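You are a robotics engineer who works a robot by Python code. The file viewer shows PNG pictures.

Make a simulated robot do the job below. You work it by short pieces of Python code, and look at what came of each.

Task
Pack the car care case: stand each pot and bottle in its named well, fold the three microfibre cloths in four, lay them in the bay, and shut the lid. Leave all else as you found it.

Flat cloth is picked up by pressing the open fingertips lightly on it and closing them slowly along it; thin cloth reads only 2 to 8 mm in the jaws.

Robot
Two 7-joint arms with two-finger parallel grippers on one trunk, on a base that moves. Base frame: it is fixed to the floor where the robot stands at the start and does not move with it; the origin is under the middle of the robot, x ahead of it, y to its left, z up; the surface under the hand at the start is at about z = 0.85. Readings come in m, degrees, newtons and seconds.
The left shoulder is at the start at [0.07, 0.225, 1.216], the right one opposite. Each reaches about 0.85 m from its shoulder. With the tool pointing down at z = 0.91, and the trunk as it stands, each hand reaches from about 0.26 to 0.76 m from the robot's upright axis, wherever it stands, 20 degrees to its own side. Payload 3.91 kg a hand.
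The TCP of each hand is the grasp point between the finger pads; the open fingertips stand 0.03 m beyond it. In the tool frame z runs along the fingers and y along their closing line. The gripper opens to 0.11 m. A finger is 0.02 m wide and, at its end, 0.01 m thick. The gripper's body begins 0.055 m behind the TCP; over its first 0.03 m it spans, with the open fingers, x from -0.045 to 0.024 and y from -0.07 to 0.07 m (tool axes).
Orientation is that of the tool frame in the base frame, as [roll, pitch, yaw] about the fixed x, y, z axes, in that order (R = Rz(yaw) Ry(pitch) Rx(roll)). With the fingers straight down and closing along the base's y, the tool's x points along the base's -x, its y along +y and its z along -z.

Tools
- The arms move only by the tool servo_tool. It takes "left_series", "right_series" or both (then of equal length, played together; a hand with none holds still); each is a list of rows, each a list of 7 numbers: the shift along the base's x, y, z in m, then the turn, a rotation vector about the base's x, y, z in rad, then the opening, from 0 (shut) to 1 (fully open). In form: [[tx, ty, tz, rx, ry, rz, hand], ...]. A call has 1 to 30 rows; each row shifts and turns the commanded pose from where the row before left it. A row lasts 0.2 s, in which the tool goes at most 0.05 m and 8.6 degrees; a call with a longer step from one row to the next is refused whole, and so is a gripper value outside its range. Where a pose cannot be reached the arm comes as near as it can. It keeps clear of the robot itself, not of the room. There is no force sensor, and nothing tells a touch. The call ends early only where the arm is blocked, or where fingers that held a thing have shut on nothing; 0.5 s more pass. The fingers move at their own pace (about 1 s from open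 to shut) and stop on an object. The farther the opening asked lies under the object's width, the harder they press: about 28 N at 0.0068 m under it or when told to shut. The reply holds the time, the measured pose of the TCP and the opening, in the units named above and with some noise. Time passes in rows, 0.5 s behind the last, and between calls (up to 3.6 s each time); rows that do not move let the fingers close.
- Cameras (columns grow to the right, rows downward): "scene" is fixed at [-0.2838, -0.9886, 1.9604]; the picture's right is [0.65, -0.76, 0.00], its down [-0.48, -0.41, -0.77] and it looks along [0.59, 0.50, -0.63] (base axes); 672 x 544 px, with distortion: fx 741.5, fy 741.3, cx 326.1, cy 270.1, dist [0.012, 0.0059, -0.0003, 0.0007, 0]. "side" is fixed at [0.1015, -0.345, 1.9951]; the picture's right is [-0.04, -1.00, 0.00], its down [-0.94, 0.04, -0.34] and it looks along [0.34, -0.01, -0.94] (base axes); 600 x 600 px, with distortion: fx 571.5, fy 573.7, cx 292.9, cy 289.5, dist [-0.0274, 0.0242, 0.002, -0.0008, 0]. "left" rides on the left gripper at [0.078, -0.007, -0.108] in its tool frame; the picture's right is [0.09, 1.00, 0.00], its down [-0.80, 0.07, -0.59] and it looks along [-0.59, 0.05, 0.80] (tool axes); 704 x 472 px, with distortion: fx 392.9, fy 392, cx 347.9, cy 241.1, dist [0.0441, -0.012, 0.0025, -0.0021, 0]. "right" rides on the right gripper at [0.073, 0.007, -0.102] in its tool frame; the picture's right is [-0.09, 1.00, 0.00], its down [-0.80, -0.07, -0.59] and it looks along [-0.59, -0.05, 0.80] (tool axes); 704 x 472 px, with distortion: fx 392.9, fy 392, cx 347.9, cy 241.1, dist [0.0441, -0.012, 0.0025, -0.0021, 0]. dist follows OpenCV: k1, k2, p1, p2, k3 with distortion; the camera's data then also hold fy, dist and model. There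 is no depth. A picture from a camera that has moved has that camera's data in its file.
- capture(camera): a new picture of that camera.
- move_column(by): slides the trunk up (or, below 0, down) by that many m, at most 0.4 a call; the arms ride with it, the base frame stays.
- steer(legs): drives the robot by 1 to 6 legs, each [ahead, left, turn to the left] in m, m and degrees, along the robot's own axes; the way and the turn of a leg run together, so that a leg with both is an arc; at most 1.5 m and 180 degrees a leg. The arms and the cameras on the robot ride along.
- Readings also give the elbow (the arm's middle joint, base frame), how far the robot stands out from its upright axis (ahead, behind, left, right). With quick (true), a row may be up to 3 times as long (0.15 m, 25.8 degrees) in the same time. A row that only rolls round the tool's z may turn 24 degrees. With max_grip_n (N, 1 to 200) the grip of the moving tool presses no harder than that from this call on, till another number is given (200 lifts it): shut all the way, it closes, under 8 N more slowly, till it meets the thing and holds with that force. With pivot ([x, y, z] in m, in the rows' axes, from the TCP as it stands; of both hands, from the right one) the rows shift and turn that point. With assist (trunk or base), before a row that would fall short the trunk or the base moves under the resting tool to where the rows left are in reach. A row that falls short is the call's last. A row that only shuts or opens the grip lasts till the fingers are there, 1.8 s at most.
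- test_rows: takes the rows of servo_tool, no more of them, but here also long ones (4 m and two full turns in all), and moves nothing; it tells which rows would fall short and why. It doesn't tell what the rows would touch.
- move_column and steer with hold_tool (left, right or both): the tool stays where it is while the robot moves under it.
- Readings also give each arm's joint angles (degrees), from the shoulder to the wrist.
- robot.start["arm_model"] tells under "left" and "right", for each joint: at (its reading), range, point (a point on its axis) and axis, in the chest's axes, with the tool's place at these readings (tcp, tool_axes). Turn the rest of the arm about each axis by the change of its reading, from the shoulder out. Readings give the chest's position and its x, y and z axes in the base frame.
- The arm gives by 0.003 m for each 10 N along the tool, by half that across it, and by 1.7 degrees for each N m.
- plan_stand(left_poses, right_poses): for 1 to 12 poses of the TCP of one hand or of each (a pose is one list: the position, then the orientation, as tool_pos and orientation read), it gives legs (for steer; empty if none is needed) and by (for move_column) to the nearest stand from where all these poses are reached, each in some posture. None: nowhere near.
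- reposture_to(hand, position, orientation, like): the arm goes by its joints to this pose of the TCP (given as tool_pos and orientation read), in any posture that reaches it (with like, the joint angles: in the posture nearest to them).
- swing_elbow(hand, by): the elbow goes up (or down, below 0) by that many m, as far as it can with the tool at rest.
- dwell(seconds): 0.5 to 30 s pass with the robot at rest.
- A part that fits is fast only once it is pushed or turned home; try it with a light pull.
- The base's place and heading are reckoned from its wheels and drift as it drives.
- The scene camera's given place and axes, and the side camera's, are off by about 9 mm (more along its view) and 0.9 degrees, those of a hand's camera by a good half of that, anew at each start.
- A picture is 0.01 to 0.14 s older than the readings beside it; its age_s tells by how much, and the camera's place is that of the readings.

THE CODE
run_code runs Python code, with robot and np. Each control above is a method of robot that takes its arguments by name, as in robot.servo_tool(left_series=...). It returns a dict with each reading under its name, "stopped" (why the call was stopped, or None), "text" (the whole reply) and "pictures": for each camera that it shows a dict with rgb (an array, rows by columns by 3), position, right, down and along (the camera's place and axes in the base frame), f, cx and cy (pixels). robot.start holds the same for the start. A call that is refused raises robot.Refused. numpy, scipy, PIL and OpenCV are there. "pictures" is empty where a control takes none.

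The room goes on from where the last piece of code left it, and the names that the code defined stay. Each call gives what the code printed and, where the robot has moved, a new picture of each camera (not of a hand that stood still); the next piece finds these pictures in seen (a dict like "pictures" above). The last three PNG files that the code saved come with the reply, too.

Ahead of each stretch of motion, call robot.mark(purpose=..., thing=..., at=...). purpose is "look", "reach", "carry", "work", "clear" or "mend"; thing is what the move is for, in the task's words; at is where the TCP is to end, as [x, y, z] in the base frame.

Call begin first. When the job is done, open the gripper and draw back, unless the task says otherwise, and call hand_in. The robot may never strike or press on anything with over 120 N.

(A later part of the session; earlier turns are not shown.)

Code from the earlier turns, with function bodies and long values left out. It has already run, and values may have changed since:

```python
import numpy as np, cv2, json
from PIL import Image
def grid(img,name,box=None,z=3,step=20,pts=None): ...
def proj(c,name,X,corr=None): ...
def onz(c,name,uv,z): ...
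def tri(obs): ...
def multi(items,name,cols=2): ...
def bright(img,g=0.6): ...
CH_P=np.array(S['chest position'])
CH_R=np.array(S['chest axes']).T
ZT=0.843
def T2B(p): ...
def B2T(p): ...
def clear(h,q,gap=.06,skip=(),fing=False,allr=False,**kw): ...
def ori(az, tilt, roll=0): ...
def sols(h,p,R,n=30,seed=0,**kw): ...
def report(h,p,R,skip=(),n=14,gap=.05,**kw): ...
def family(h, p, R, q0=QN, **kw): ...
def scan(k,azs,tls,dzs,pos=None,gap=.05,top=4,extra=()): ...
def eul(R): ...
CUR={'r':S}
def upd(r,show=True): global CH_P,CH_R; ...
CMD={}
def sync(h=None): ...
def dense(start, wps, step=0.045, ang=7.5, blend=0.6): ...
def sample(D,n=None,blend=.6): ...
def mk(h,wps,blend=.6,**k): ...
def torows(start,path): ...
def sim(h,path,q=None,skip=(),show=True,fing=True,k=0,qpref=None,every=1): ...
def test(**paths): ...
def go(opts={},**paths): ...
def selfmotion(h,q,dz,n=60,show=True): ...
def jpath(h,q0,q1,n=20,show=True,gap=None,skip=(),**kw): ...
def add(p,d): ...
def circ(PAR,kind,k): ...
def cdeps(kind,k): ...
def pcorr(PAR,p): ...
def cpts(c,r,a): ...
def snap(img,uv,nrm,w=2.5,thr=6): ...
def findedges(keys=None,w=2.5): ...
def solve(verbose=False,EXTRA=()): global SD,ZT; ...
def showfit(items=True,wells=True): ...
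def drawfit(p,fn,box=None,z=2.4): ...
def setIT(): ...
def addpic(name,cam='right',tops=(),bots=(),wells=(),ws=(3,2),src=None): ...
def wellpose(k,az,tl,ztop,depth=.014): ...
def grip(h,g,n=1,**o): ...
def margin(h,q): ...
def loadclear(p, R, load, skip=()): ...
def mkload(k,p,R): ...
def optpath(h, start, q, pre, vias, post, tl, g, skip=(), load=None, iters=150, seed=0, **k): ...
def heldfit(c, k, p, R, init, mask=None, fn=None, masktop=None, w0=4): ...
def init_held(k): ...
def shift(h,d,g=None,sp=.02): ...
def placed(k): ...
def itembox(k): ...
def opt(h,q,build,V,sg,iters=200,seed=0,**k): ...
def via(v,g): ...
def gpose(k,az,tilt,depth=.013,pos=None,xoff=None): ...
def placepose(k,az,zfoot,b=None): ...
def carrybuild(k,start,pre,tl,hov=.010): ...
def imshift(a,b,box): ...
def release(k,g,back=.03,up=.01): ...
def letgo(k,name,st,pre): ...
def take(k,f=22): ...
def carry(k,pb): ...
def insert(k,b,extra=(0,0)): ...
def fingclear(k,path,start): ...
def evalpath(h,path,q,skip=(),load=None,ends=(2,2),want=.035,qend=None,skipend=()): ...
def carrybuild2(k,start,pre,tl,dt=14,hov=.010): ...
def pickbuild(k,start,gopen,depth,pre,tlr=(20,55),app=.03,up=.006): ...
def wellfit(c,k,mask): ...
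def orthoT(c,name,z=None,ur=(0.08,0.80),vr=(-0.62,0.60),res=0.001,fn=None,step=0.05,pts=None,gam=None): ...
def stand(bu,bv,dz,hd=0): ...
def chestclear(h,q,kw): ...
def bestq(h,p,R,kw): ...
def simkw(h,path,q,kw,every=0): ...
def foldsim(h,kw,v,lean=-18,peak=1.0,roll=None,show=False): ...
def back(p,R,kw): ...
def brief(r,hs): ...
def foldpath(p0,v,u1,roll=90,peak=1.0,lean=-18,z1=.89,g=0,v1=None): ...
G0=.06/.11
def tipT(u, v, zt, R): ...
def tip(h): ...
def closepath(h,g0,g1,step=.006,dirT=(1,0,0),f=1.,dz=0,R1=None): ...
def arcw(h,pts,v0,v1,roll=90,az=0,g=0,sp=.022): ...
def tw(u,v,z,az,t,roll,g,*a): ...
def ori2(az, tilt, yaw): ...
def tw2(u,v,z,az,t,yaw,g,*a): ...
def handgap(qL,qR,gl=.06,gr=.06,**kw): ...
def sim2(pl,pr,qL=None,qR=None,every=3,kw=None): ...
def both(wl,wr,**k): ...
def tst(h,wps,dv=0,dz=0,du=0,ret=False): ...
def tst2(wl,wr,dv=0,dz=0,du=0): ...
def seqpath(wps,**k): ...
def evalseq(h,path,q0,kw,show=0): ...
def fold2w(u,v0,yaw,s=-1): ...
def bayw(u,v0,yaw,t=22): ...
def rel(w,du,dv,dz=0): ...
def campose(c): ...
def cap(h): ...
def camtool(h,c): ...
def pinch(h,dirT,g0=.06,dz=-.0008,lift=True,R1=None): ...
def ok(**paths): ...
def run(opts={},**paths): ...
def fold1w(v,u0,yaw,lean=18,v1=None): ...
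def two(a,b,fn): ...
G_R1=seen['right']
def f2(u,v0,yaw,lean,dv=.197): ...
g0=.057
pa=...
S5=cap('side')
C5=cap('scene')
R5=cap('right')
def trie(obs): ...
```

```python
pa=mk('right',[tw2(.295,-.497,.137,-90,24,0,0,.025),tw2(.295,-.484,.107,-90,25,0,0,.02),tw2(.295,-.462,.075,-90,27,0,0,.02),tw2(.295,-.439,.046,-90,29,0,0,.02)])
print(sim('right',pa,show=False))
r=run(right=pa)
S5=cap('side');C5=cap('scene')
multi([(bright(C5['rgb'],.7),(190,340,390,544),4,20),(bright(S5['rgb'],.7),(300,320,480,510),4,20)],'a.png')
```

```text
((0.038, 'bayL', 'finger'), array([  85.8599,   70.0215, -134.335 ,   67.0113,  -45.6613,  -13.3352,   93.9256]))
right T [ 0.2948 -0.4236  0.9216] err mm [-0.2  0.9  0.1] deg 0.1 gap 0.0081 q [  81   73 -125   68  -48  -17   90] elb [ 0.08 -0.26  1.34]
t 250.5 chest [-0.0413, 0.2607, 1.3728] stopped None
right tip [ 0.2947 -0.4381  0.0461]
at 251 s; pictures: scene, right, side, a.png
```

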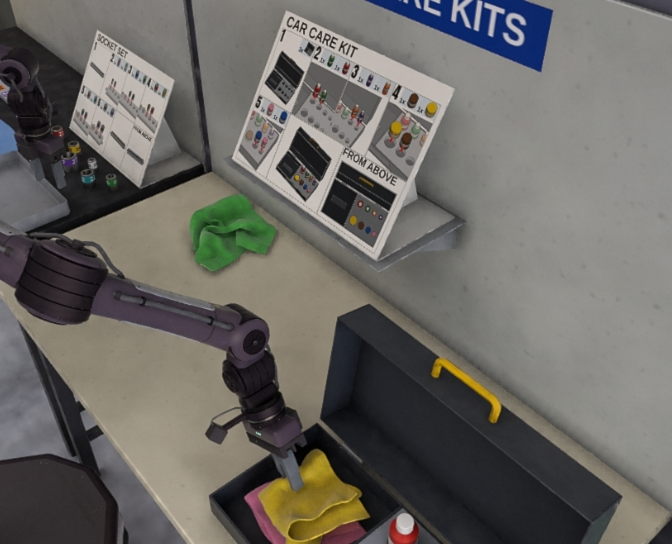

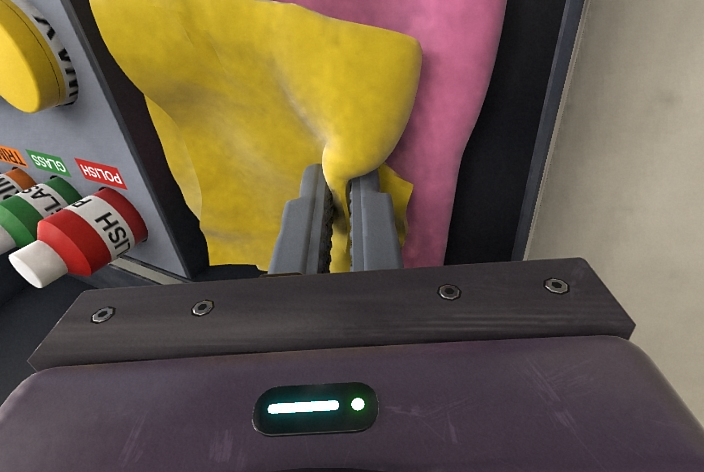

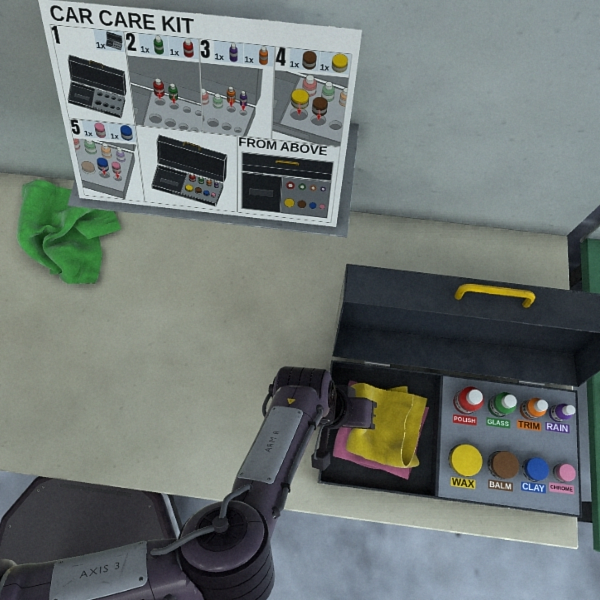

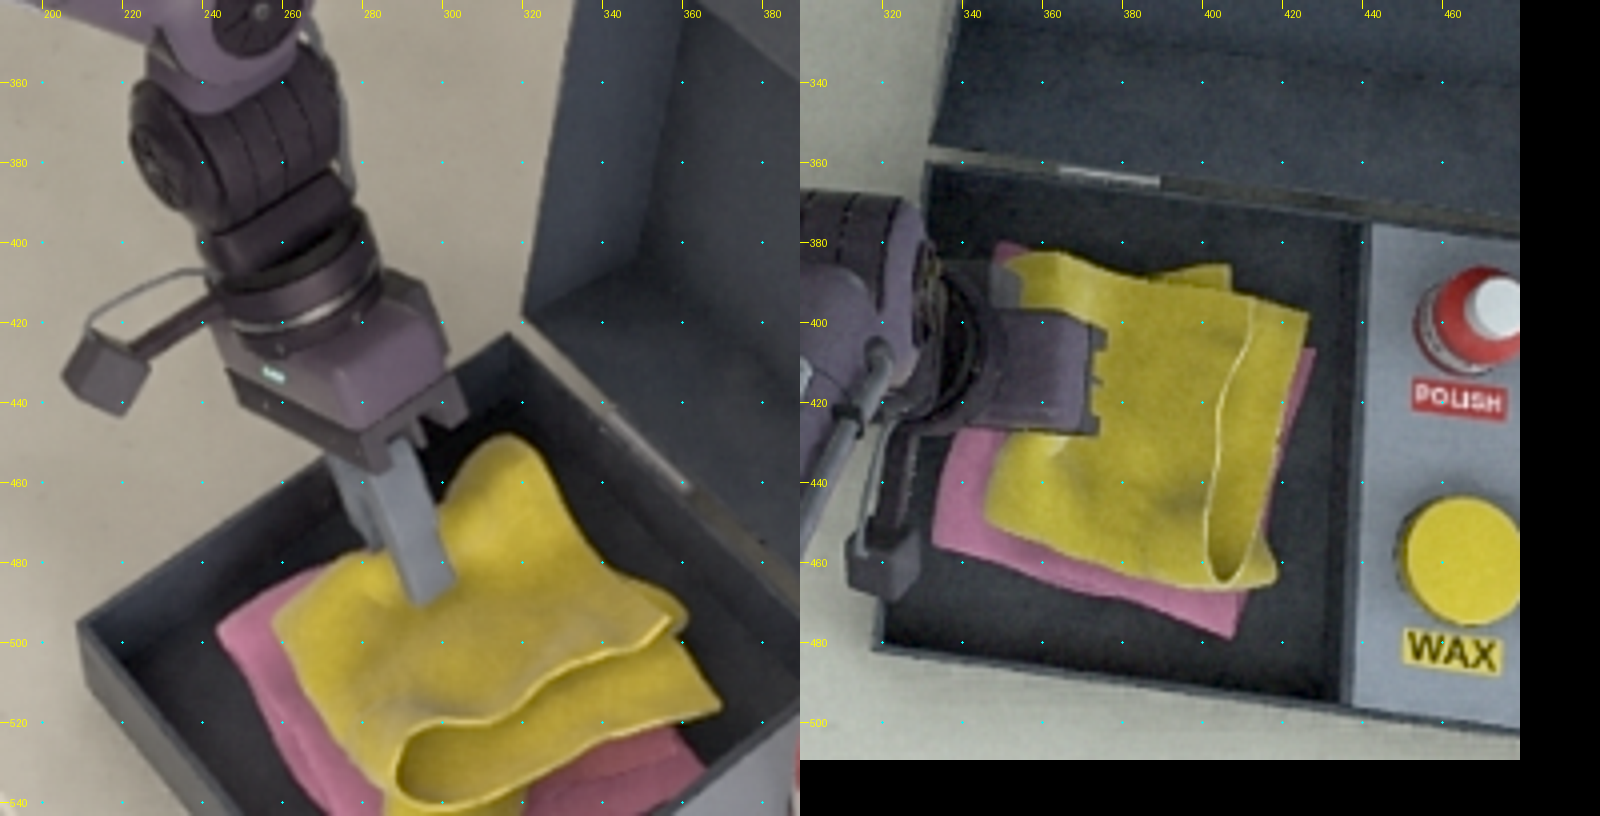

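```python
R6b=cap('right')
grid(bright(R6b['rgb'],.8),'a.png',(130,0,500,290),3.5,20)
for z in (.875,.885,.90,.92): print(z,B2T(onz(R6b,'right',(412,184),z)).round(3))
orthoT(S5,'side',ur=(0.18,0.41),vr=(-0.59,-0.36),res=0.0003,step=.01,gam=.7,z=.895,fn='b.png')
```

```text
0.875 [ 0.301 -0.415  0.875]
0.885 [ 0.295 -0.411  0.885]
0.9 [ 0.287 -0.405  0.9  ]
0.92 [ 0.275 -0.397  0.92 ]
at 251 s; pictures: a.png, b.png
```

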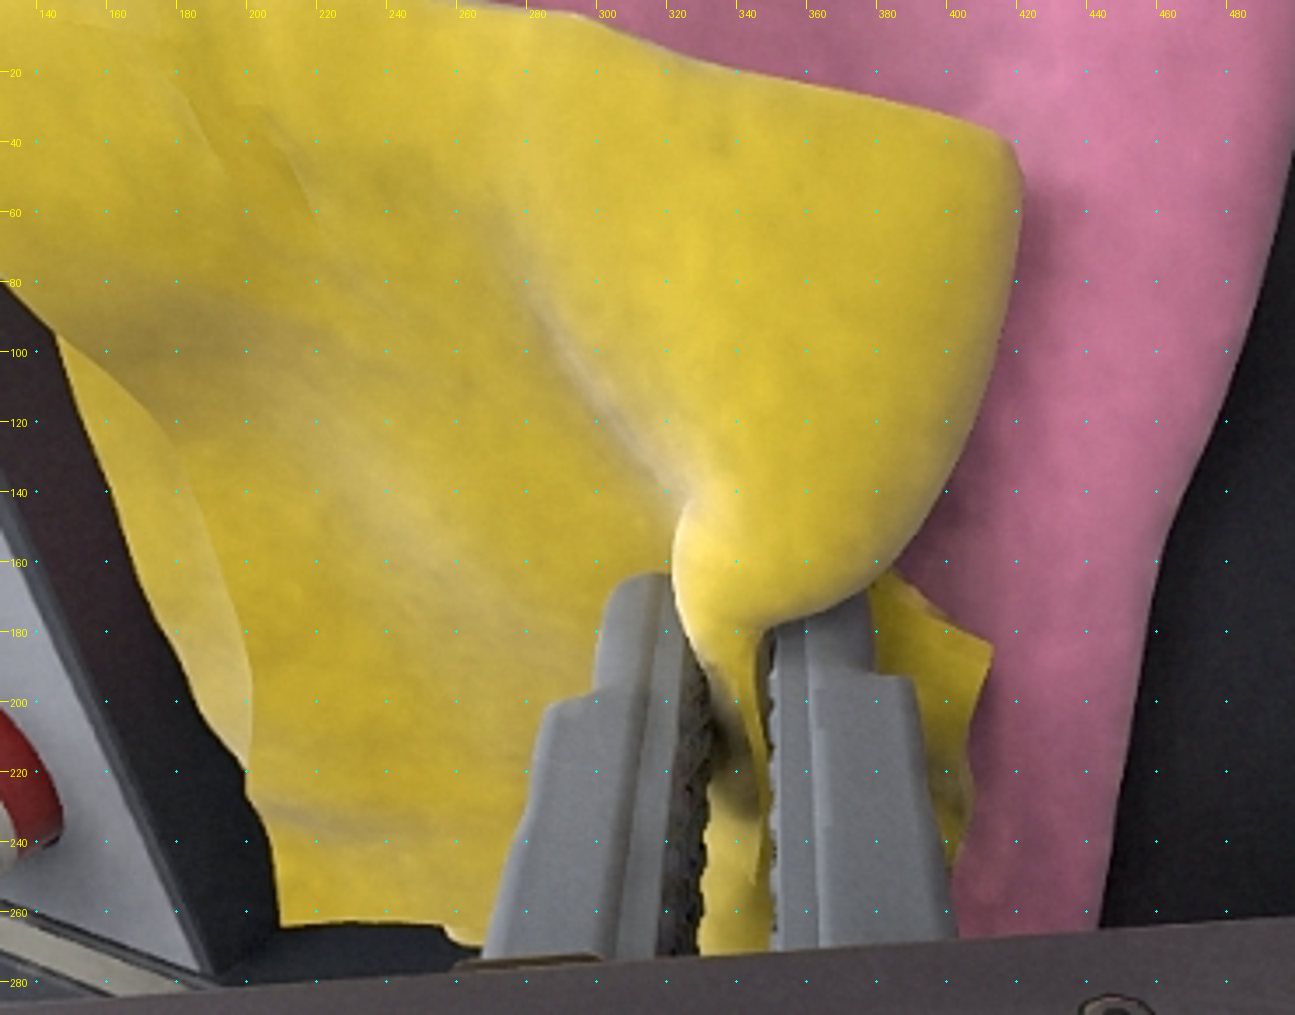

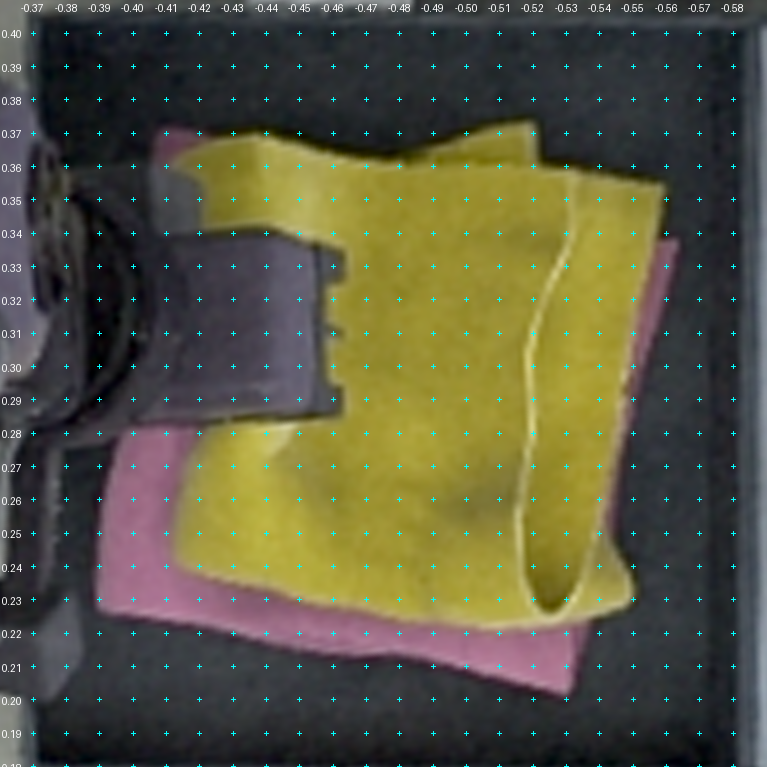

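```python
pa=mk('right',[tw2(.295,-.455,.10,-90,29,0,0,.03),tw2(.295,-.49,.17,-90,29,0,0,.03),tw2(.295,-.535,.215,-90,30,0,0,.03)])
print(sim('right',pa,show=False))
robot.mark(purpose='mend',thing='yellow microfibre cloth',at=T2B([.295,-.425,.92]).round(3).tolist())
r=run(right=pa)
S5=cap('side');C5=cap('scene');R5=cap('right')
multi([(bright(C5['rgb'],.7),(230,360,430,544),4,20),(bright(S5['rgb'],.7),(330,330,510,510),4,20)],'a.png')
grid(bright(R5['rgb'],.9),'b.png',(200,0,520,290),3.5,20)
```

```text
((0.041, 'bayL', 'finger'), array([ 102.8945,   81.7656, -116.9016,   57.5613,  -66.5439,  -18.2437,   64.9232]))
right T [ 0.2948 -0.5201  1.0901] err mm [-0.2 -0.1 -0.2] deg 0.1 gap 0.0081 q [  99   83 -112   59  -67  -20   65] elb [ 0.04 -0.27  1.38]
t 253.4 chest [-0.0416, 0.2603, 1.3769] stopped None
right tip [ 0.2947 -0.535   0.2148]
at 254 s; pictures: scene, right, side, a.png, b.png
```

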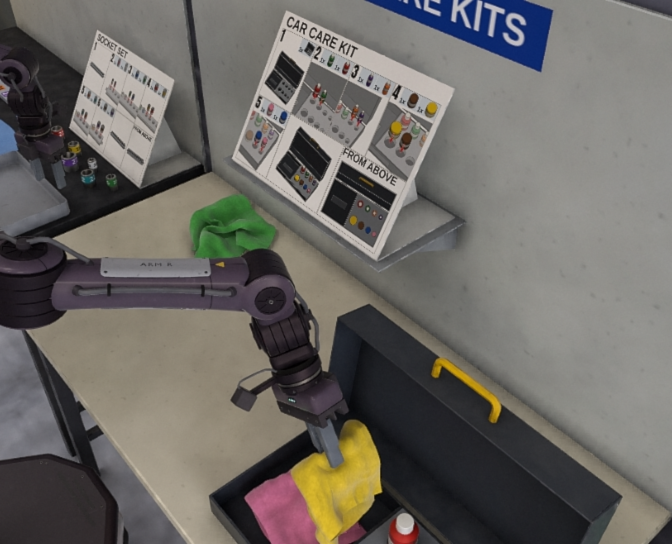

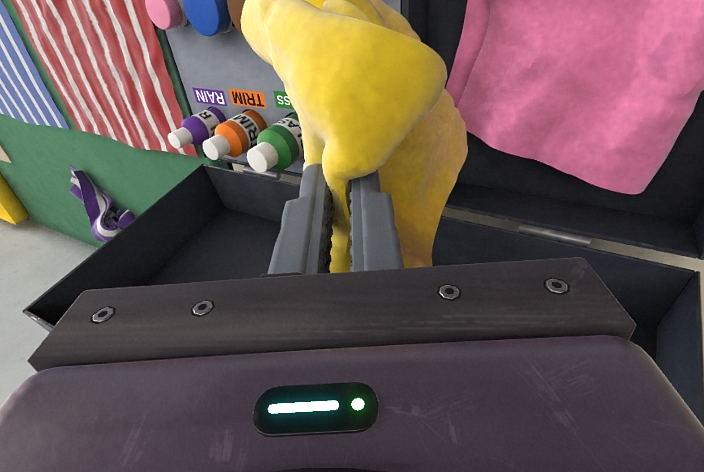

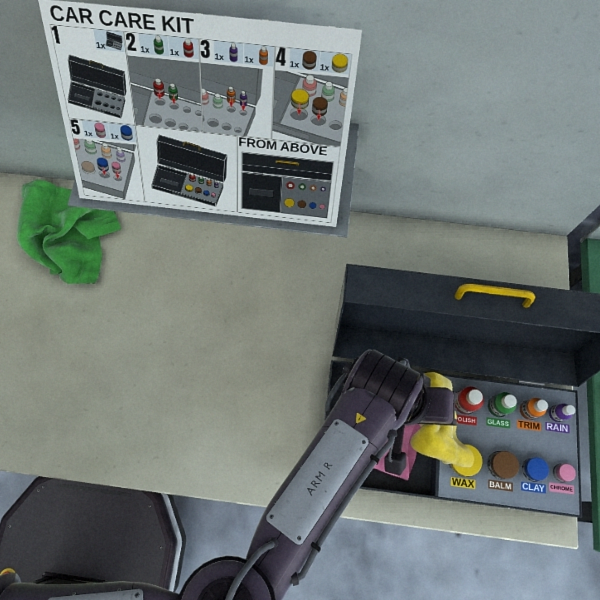

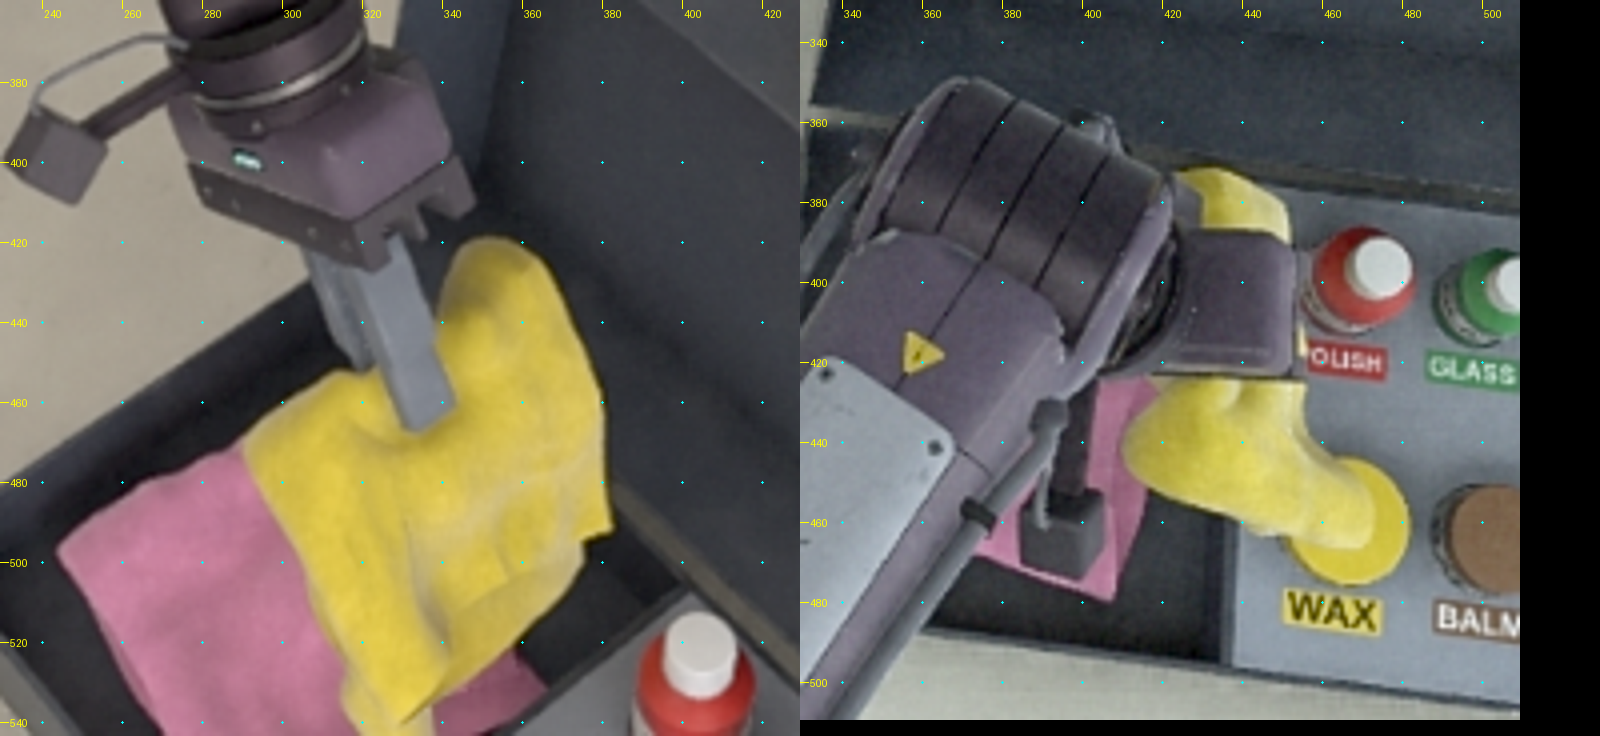

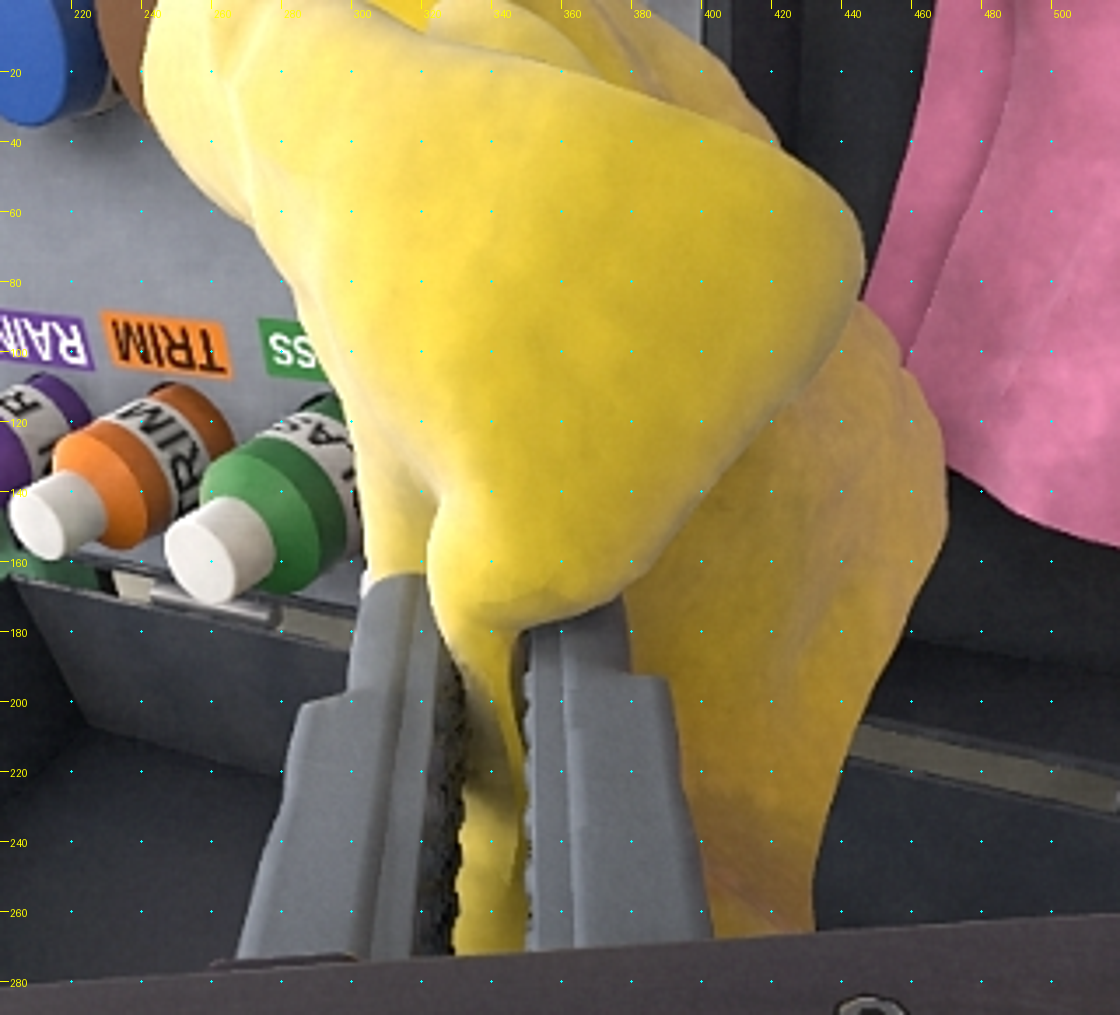

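```python
tp=tip('right')+[0,0,ZT]
for px in [(469,135),(455,95),(420,42),(432,260)]:
    print(px,[ (B2T(onz(R5,'right',px,z)).round(3).tolist(),round(float(np.linalg.norm(B2T(onz(R5,'right',px,z))-tp)),3)) for z in (.89,.92,.95,.99)])
print('scene far corners',[B2T(onz(C5,'scene',p,z)).round(3).tolist() for p in [(382,492),(375,500)] for z in (.95,.98)])
```

```text
(469, 135) [([0.34, -0.527, 0.89], 0.18), ([0.327, -0.519, 0.92], 0.149), ([0.315, -0.512, 0.95], 0.118), ([0.298, -0.502, 0.99], 0.081)]
(455, 95) [([0.31, -0.54, 0.89], 0.175), ([0.3, -0.531, 0.92], 0.144), ([0.291, -0.523, 0.95], 0.115), ([0.278, -0.511, 0.99], 0.08)]
(420, 42) [([0.274, -0.569, 0.89], 0.179), ([0.268, -0.557, 0.92], 0.148), ([0.262, -0.546, 0.95], 0.119), ([0.254, -0.53, 0.99], 0.085)]
(432, 260) [([0.476, -0.551, 0.89], 0.252), ([0.449, -0.541, 0.92], 0.211), ([0.423, -0.531, 0.95], 0.172), ([0.389, -0.518, 0.99], 0.121)]
scene far corners [[0.37, -0.57, 0.95], [0.356, -0.583, 0.98], [0.352, -0.573, 0.95], [0.339, -0.586, 0.98]]
at 254 s; pictures: none, as the robot has not moved
```

```python
pa=mk('right',[tw2(.28,-.598,.215,-90,33,0,0,.025),tw2(.282,-.588,.186,-90,33,0,0,.02),tw2(.287,-.555,.160,-90,32,0,0,.018),tw2(.292,-.524,.135,-90,31,0,0,.018),tw2(.295,-.491,.105,-90,30,0,0,.018),tw2(.295,-.462,.075,-90,30,0,0,.018),tw2(.295,-.436,.047,-90,29,0,0,.018)])
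print(len(pa),sim('right',pa,every=3))
r=run(right=pa)
S5=cap('side');C5=cap('scene');R5=cap('right')
two(orthoT(S5,'side',ur=(0.18,0.41),vr=(-0.60,-0.36),res=0.0003,step=.02,gam=.7,z=.895),Image.fromarray(bright(C5['rgb'],.7)[410:544,220:400]).resize((900,670),Image.BICUBIC),'a.png')
```

```text
0 [ 0.294 -0.524  1.09 ] [  99   82 -113   57  -66  -19   64] elb [ 0.04 -0.27  1.38] (0.109, 'lidfront', 'body') 
3 [ 0.281 -0.576  1.082] [  94   78 -115   44  -58  -12   58] elb [ 0.06 -0.26  1.37] (0.105, 'red', 'finger') 
6 [ 0.286 -0.548  1.042] [  89   78 -116   50  -55  -13   66] elb [ 0.06 -0.26  1.37] (0.084, 'red', 'finger') 
9 [ 0.292 -0.507  1.008] [  86   78 -116   58  -54  -15   73] elb [ 0.06 -0.26  1.36] (0.09, 'red', 'finger') 
12 [ 0.295 -0.468  0.972] [  82   77 -117   63  -52  -16   81] elb [ 0.06 -0.26  1.36] (0.087, 'lidL', 'body') 
15 [ 0.295 -0.431  0.933] [  77   74 -118   66  -49  -18   87] elb [ 0.08 -0.26  1.35] (0.049, 'table', 'finger') 
17 [ 0.295 -0.421  0.923] [  76   73 -118   67  -49  -18   89] elb [ 0.08 -0.26  1.34] (0.036, 'bayL', 'finger') 
18 ((0.036, 'bayL', 'finger'), array([  75.7562,   72.6647, -118.4671,   66.809 ,  -48.5436,  -17.6786,   89.1714]))
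right T [ 0.2945 -0.4209  0.9217] err mm [-0.5  0.6 -0.8] deg 0.2 gap 0.0081 q [  76   74 -118   68  -49  -19   89] elb [ 0.08 -0.26  1.34]
t 258.4 chest [-0.0415, 0.2607, 1.3767] stopped None
right tip [ 0.2944 -0.4355  0.0462]
at 259 s; pictures: scene, right, side, a.png
```

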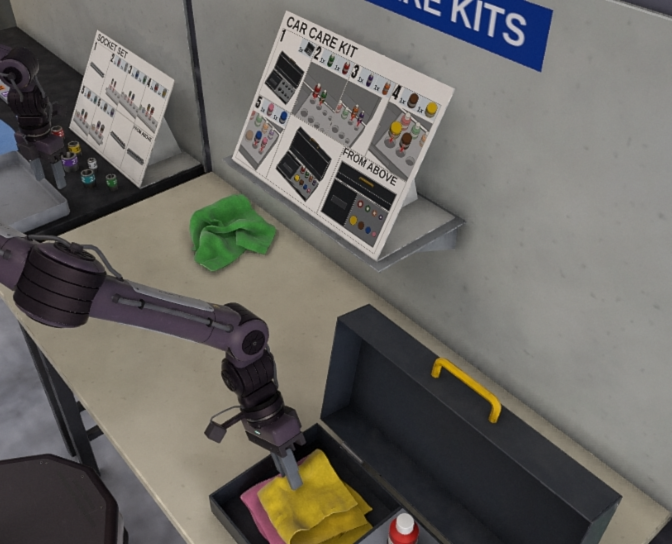

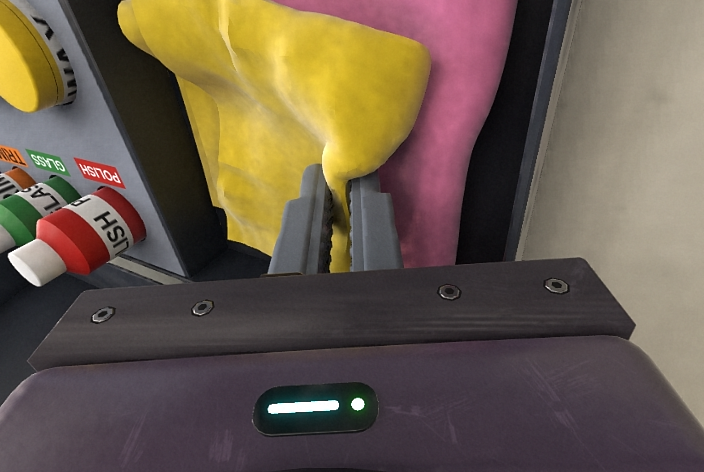

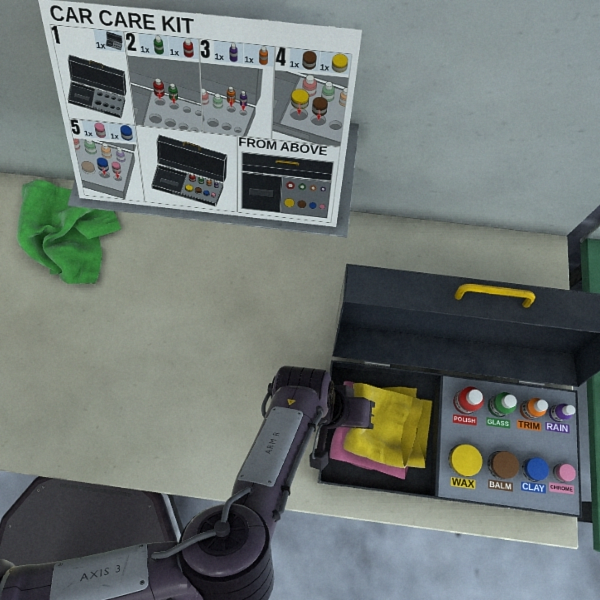

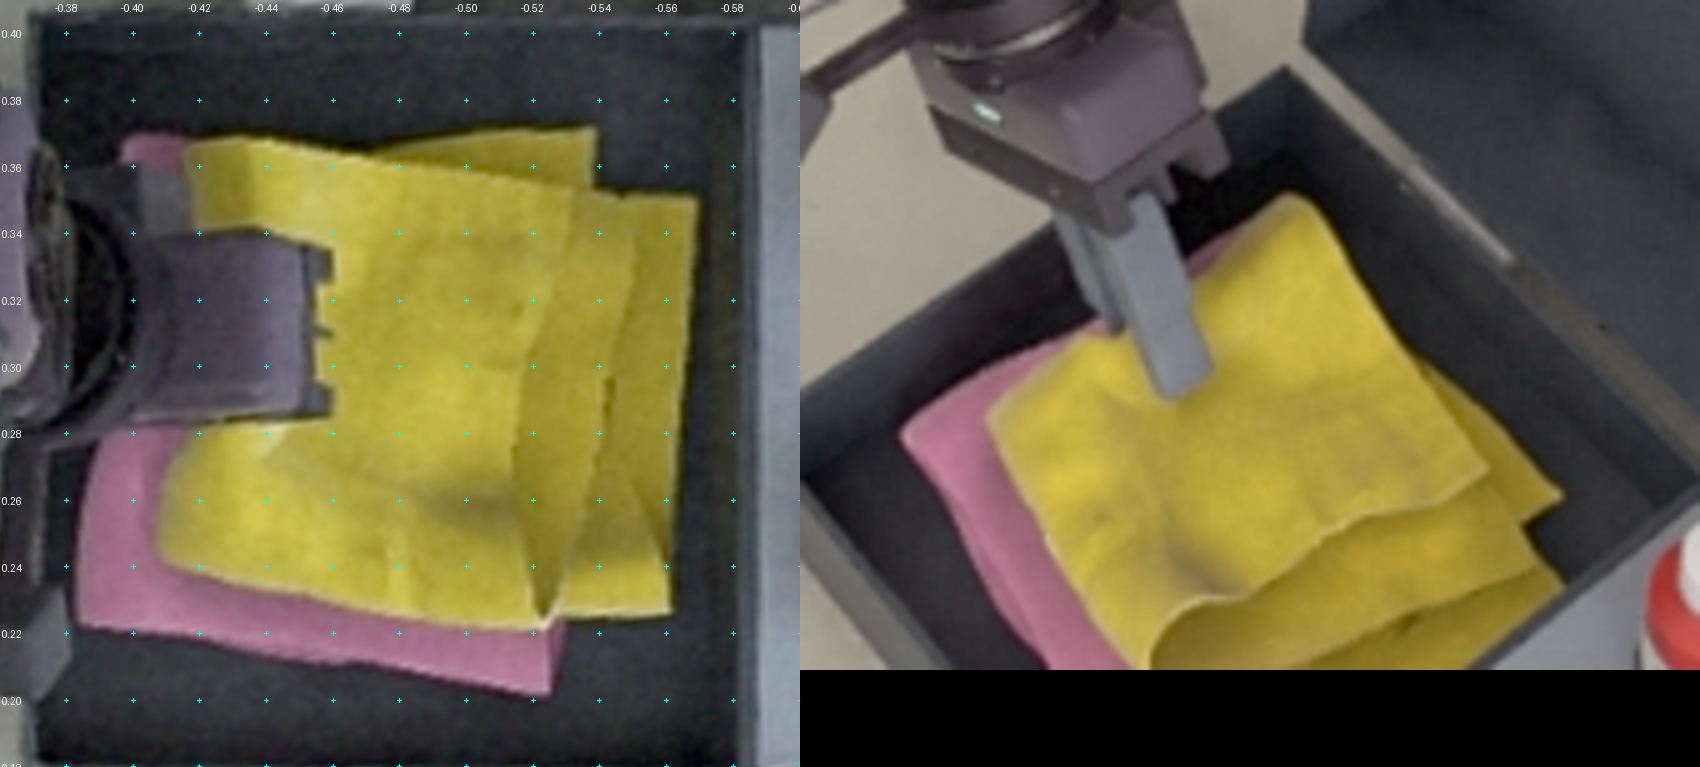

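```python
pa=[list(tw2(.295,v,z,-90,t,0,g)) for v,z,t,g in [(-.437,.044,29,0.),(-.437,.044,28,.25),(-.434,.046,26,.42),(-.428,.050,24,.47),(-.420,.058,23,.47),(-.410,.078,22,.47),(-.397,.105,22,.47),(-.385,.122,22,.5)]]
print(sim('right',pa,show=False))
robot.mark(purpose='clear',thing='yellow microfibre cloth',at=pa[-1][0].round(3).tolist())
r=run(right=pa)
S5=cap('side');C5=cap('scene');R5=cap('right')
two(orthoT(S5,'side',ur=(0.18,0.41),vr=(-0.60,-0.36),res=0.0003,step=.02,gam=.7,z=.895),Image.fromarray(bright(C5['rgb'],.7)[410:544,220:400]).resize((900,670),Image.BICUBIC),'a.png')
```

```text
((0.013, 'bayL', 'finger'), array([  87.1936,   82.7751, -111.8355,   81.6245,  -65.2323,  -18.8268,   89.25  ]))
right T [ 0.294  -0.374   0.9988] err mm [-1.  -0.2 -0.3] deg 0.2 gap 0.0555 q [  85   84 -109   83  -66  -20   90] elb [ 0.03 -0.27  1.37]
t 261.1 chest [-0.0415, 0.2606, 1.3767] stopped None
right tip [ 0.2939 -0.3853  0.1217]
at 261 s; pictures: scene, right, side, a.png
```

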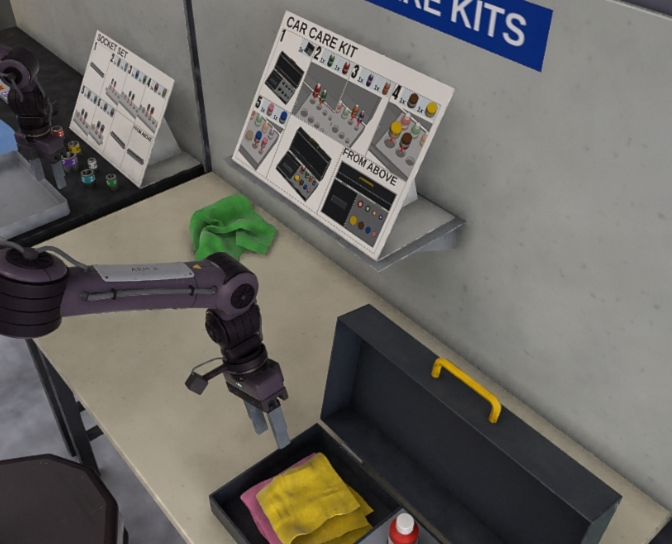

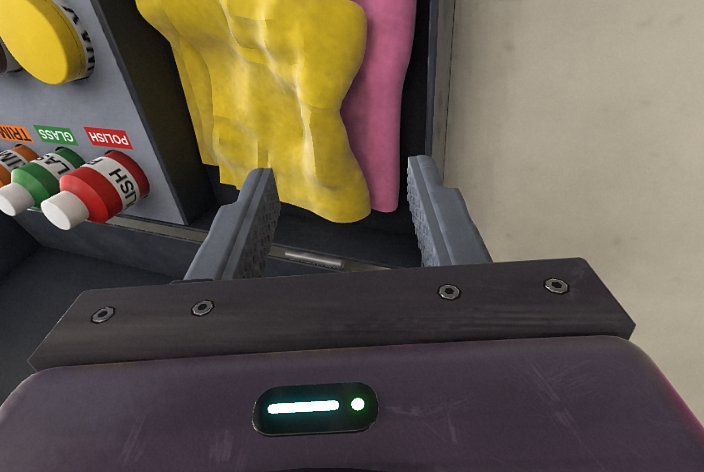

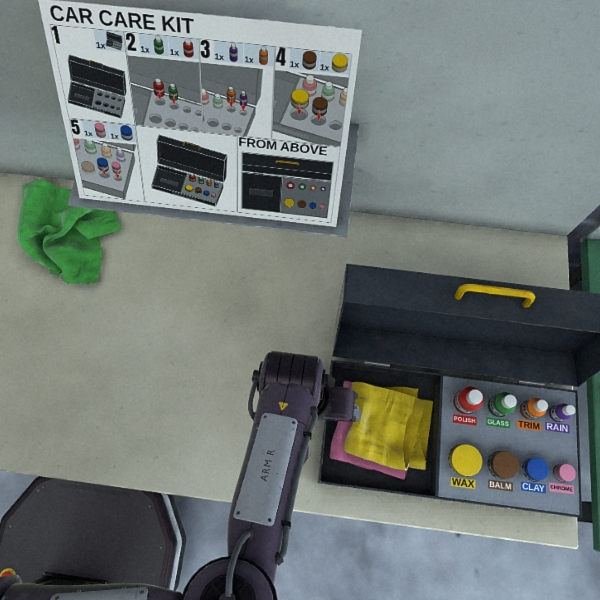

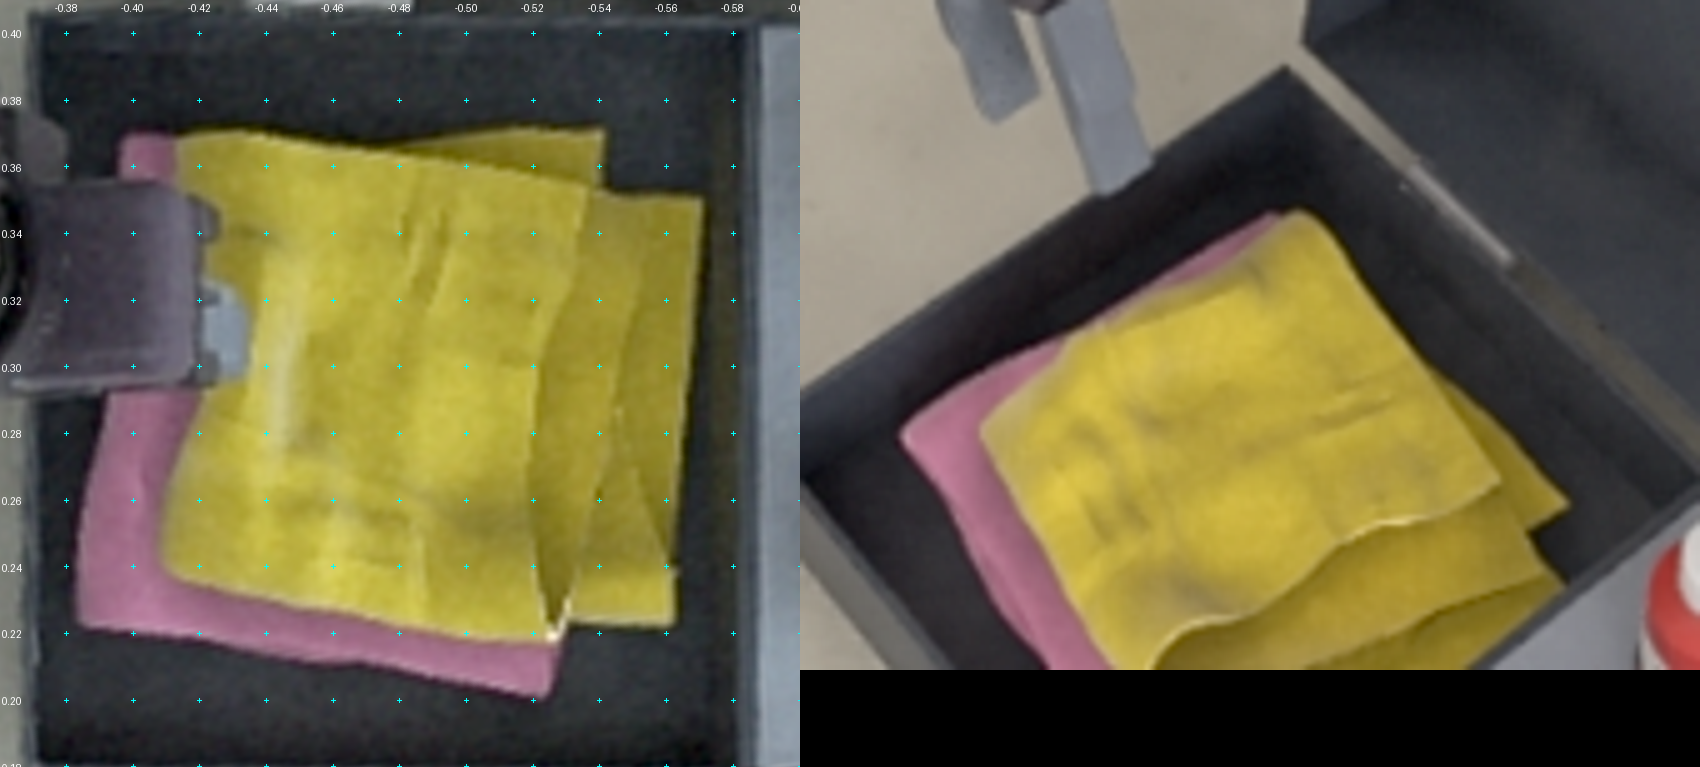

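```python
Sg=[cap('side')['rgb'].astype(float) for i in range(6)];Cg=[cap('scene')['rgb'].astype(float) for i in range(6)]
SG=dict(S5,rgb=np.mean(Sg,0).astype(np.uint8));CG=dict(C5,rgb=np.mean(Cg,0).astype(np.uint8))
multi([(bright(SG['rgb'],.8),(10,170,130,290),7,10),(bright(CG['rgb'],.8),(175,180,295,300),7,10)],'a.png')
grid(bright(G_R1['rgb'],.8),'b.png',(0,0,220,400),2.5,20)
```

```text
at 261 s; pictures: a.png, b.png
```

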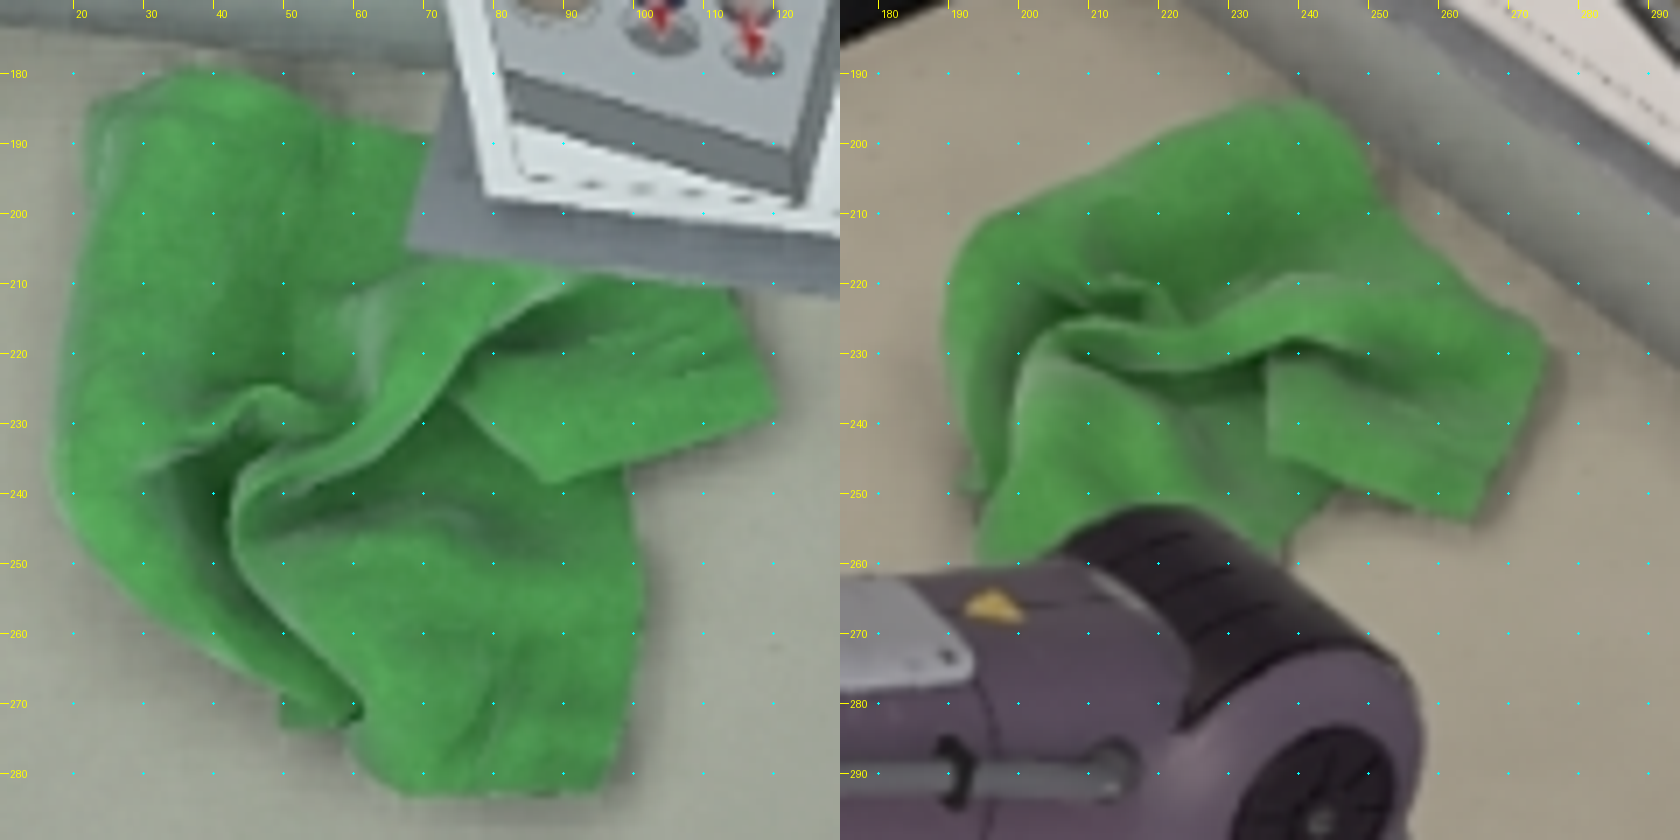

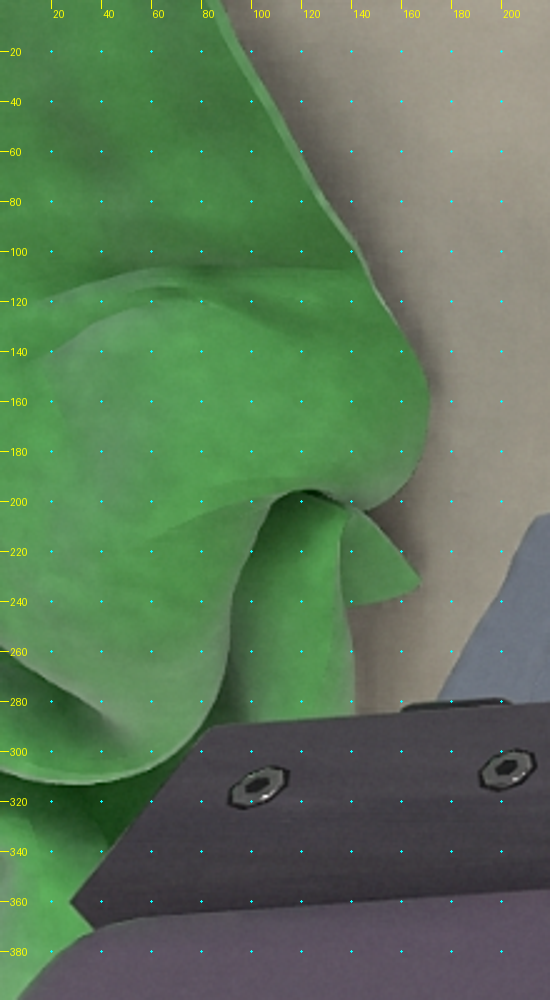

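```python
qR=np.array(CUR['r']['right_joint angles']);kw=dict(chp=CH_P,chR=CH_R)
for t in [2,6,10]:
  for yaw in [-90,-110,-70]:
    w=[tw2(.30,-.1,.12,-45,15,-40,G0),tw2(.40,.15,.10,0,10,yaw,G0),tw2(.545,.174,.06,0,t+2,yaw,G0),tw2(.545,.174,.002,0,t,yaw,G0),tw2(.575,.174,.002,0,t,yaw,0)]
    s,q=evalseq('right',seqpath([list(CMD['right'])]+w),qR,kw)
    print(t,yaw,s,q.round(),clear('right',q,allr=True)[:2],tst2([list(CMD['left'])],w))
```

```text
2 -90 m1(j3) q2 -14 q4 12 e45 [  79.   -7. -146.   32.  -37.   34.   65.] [(0.039, 'shelf', 'j5'), (0.063, 'sheet', 'j5')] right hand would fall short: row 4, 5 (row 4: joint 3 at its end (1 is at the shoulder) short 0.02 m and 1.0 degrees
2 -110 m1(j3) q2 -14 q4 12 e45 [  79.   -7. -146.   32.  -37.   34.   45.] [(0.04, 'shelf', 'j5'), (0.063, 'sheet', 'j5')] right hand would fall short: row 4, 5 (row 4: joint 3 at its end (1 is at the shoulder) short 0.02 m and 1.0 degrees
2 -70 m1(j3) q2 -14 q4 11 e47 [  77.   -8. -146.   27.  -39.   37.   84.] [(0.041, 'shelf', 'j5'), (0.064, 'sheet', 'j5')] right hand would fall short: row 4, 5 (row 4: joint 3 at its end (1 is at the shoulder) short 0.02 m and 1.0 degrees
6 -90 m1(j3) q2 -11 q4 21 e28 [  74.  -10. -146.   23.  -40.   33.   61.] [(0.045, 'shelf', 'j5'), (0.069, 'sheet', 'j5')] right hand would fall short: row 5 (row 5: joint 3 at its end (1 is at the shoulder) short 0.026 m and 0.0 degrees
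6 -110 m1(j3) q2 -9 q4 24 e30 [  76.   -9. -146.   26.  -39.   32.   43.] [(0.044, 'shelf', 'j5'), (0.068, 'sheet', 'j5')] right hand would fall short: row 5 (row 5: joint 3 at its end (1 is at the shoulder) short 0.026 m and 0.0 degrees
6 -70 m1(j3) q2 -11 q4 19 e28 [  74.  -10. -146.   23.  -40.   33.   81.] [(0.045, 'shelf', 'j5'), (0.069, 'sheet', 'j5')] right hand would fall short: row 5 (row 5: joint 3 at its end (1 is at the shoulder) short 0.027 m and 0.0 degrees
10 -90 m1(j3) q2 -13 q4 10 e12 [  73.  -11. -146.   21.  -39.   29.   60.] [(0.049, 'shelf', 'j5'), (0.074, 'sheet', 'j5')] every row is in reach
10 -110 m1(j3) q2 -13 q4 10 e12 [  73.  -11. -146.   21.  -39.   29.   40.] [(0.049, 'shelf', 'j5'), (0.074, 'sheet', 'j5')] every row is in reach
10 -70 m1(j3) q2 -13 q4 9 e11 [  73.  -11. -146.   21.  -39.   29.   80.] [(0.049, 'shelf', 'j5'), (0.074, 'sheet', 'j5')] every row is in reach
at 261 s; pictures: scene, side
```

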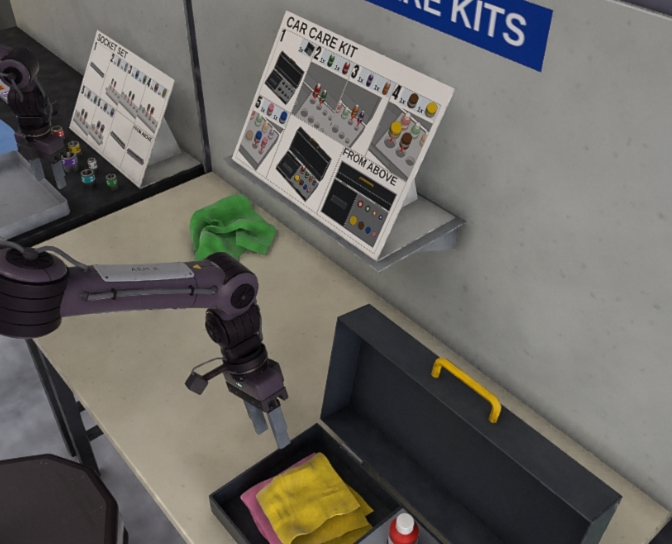

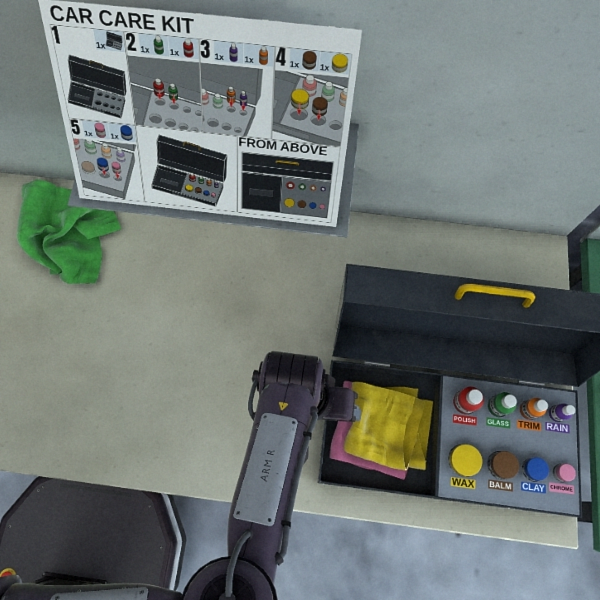

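```python
for du,dv in [(.04,-.03),(.045,-.035)]:
  for t in [2,4]:
    w=[tw2(.32,-.1,.12,-45,15,-40,G0),tw2(.42,.15,.10,0,10,-90,G0),tw2(.542,.174,.05,0,t+2,-90,G0),tw2(.542,.174,.002,0,t,-90,G0),tw2(.55,.174,.002,0,t,-90,0)]
    kw=stand(-.088+du,.251+dv,.16)
    st=[CMD['right'][0]+T2B([du,dv,0]),CMD['right'][1],G0]
    s,q=evalseq('right',seqpath([st]+w),qR,kw)
    print(du,dv,t,s,q.round(),clear('right',q,allr=True,**kw)[:2],tst2([[CMD['left'][0]+T2B([du,dv,0]),CMD['left'][1],G0]],w,dv=dv,du=du),clear('right',qR,**kw),clear('left',CUR['r']['left_joint angles'],**kw))
```

```text
0.04 -0.03 2 m7(j2) q2 -15 q4 10 e0 [  68.  -16. -128.   11.  -59.   23.   41.] [(0.04, 'shelf', 'j5'), (0.062, 'sheet', 'j5')] every row is in reach (0.056, 'lidL', 'body') (0.113, 'nsignA', 'cam')
0.04 -0.03 4 m13(j5) q2 -8 q4 23 e0 [  70.   -8. -115.   23.  -59.    9.   39.] [(0.025, 'shelf', 'j5'), (0.048, 'sheet', 'j5')] every row is in reach (0.056, 'lidL', 'body') (0.113, 'nsignA', 'cam')
0.045 -0.035 2 m8(j2) q2 -14 q4 13 e0 [  68.  -14. -121.   14.  -61.   16.   38.] [(0.032, 'shelf', 'j5'), (0.054, 'sheet', 'j5')] every row is in reach (0.051, 'lidL', 'body') (0.109, 'nsignA', 'cam')
0.045 -0.035 4 m12(j5) q2 -7 q4 26 e0 [  70.   -7. -115.   26.  -60.    7.   41.] [(0.023, 'shelf', 'j5'), (0.046, 'sheet', 'j5')] every row is in reach (0.051, 'lidL', 'body') (0.109, 'nsignA', 'cam')
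at 261 s; pictures: scene, side
```

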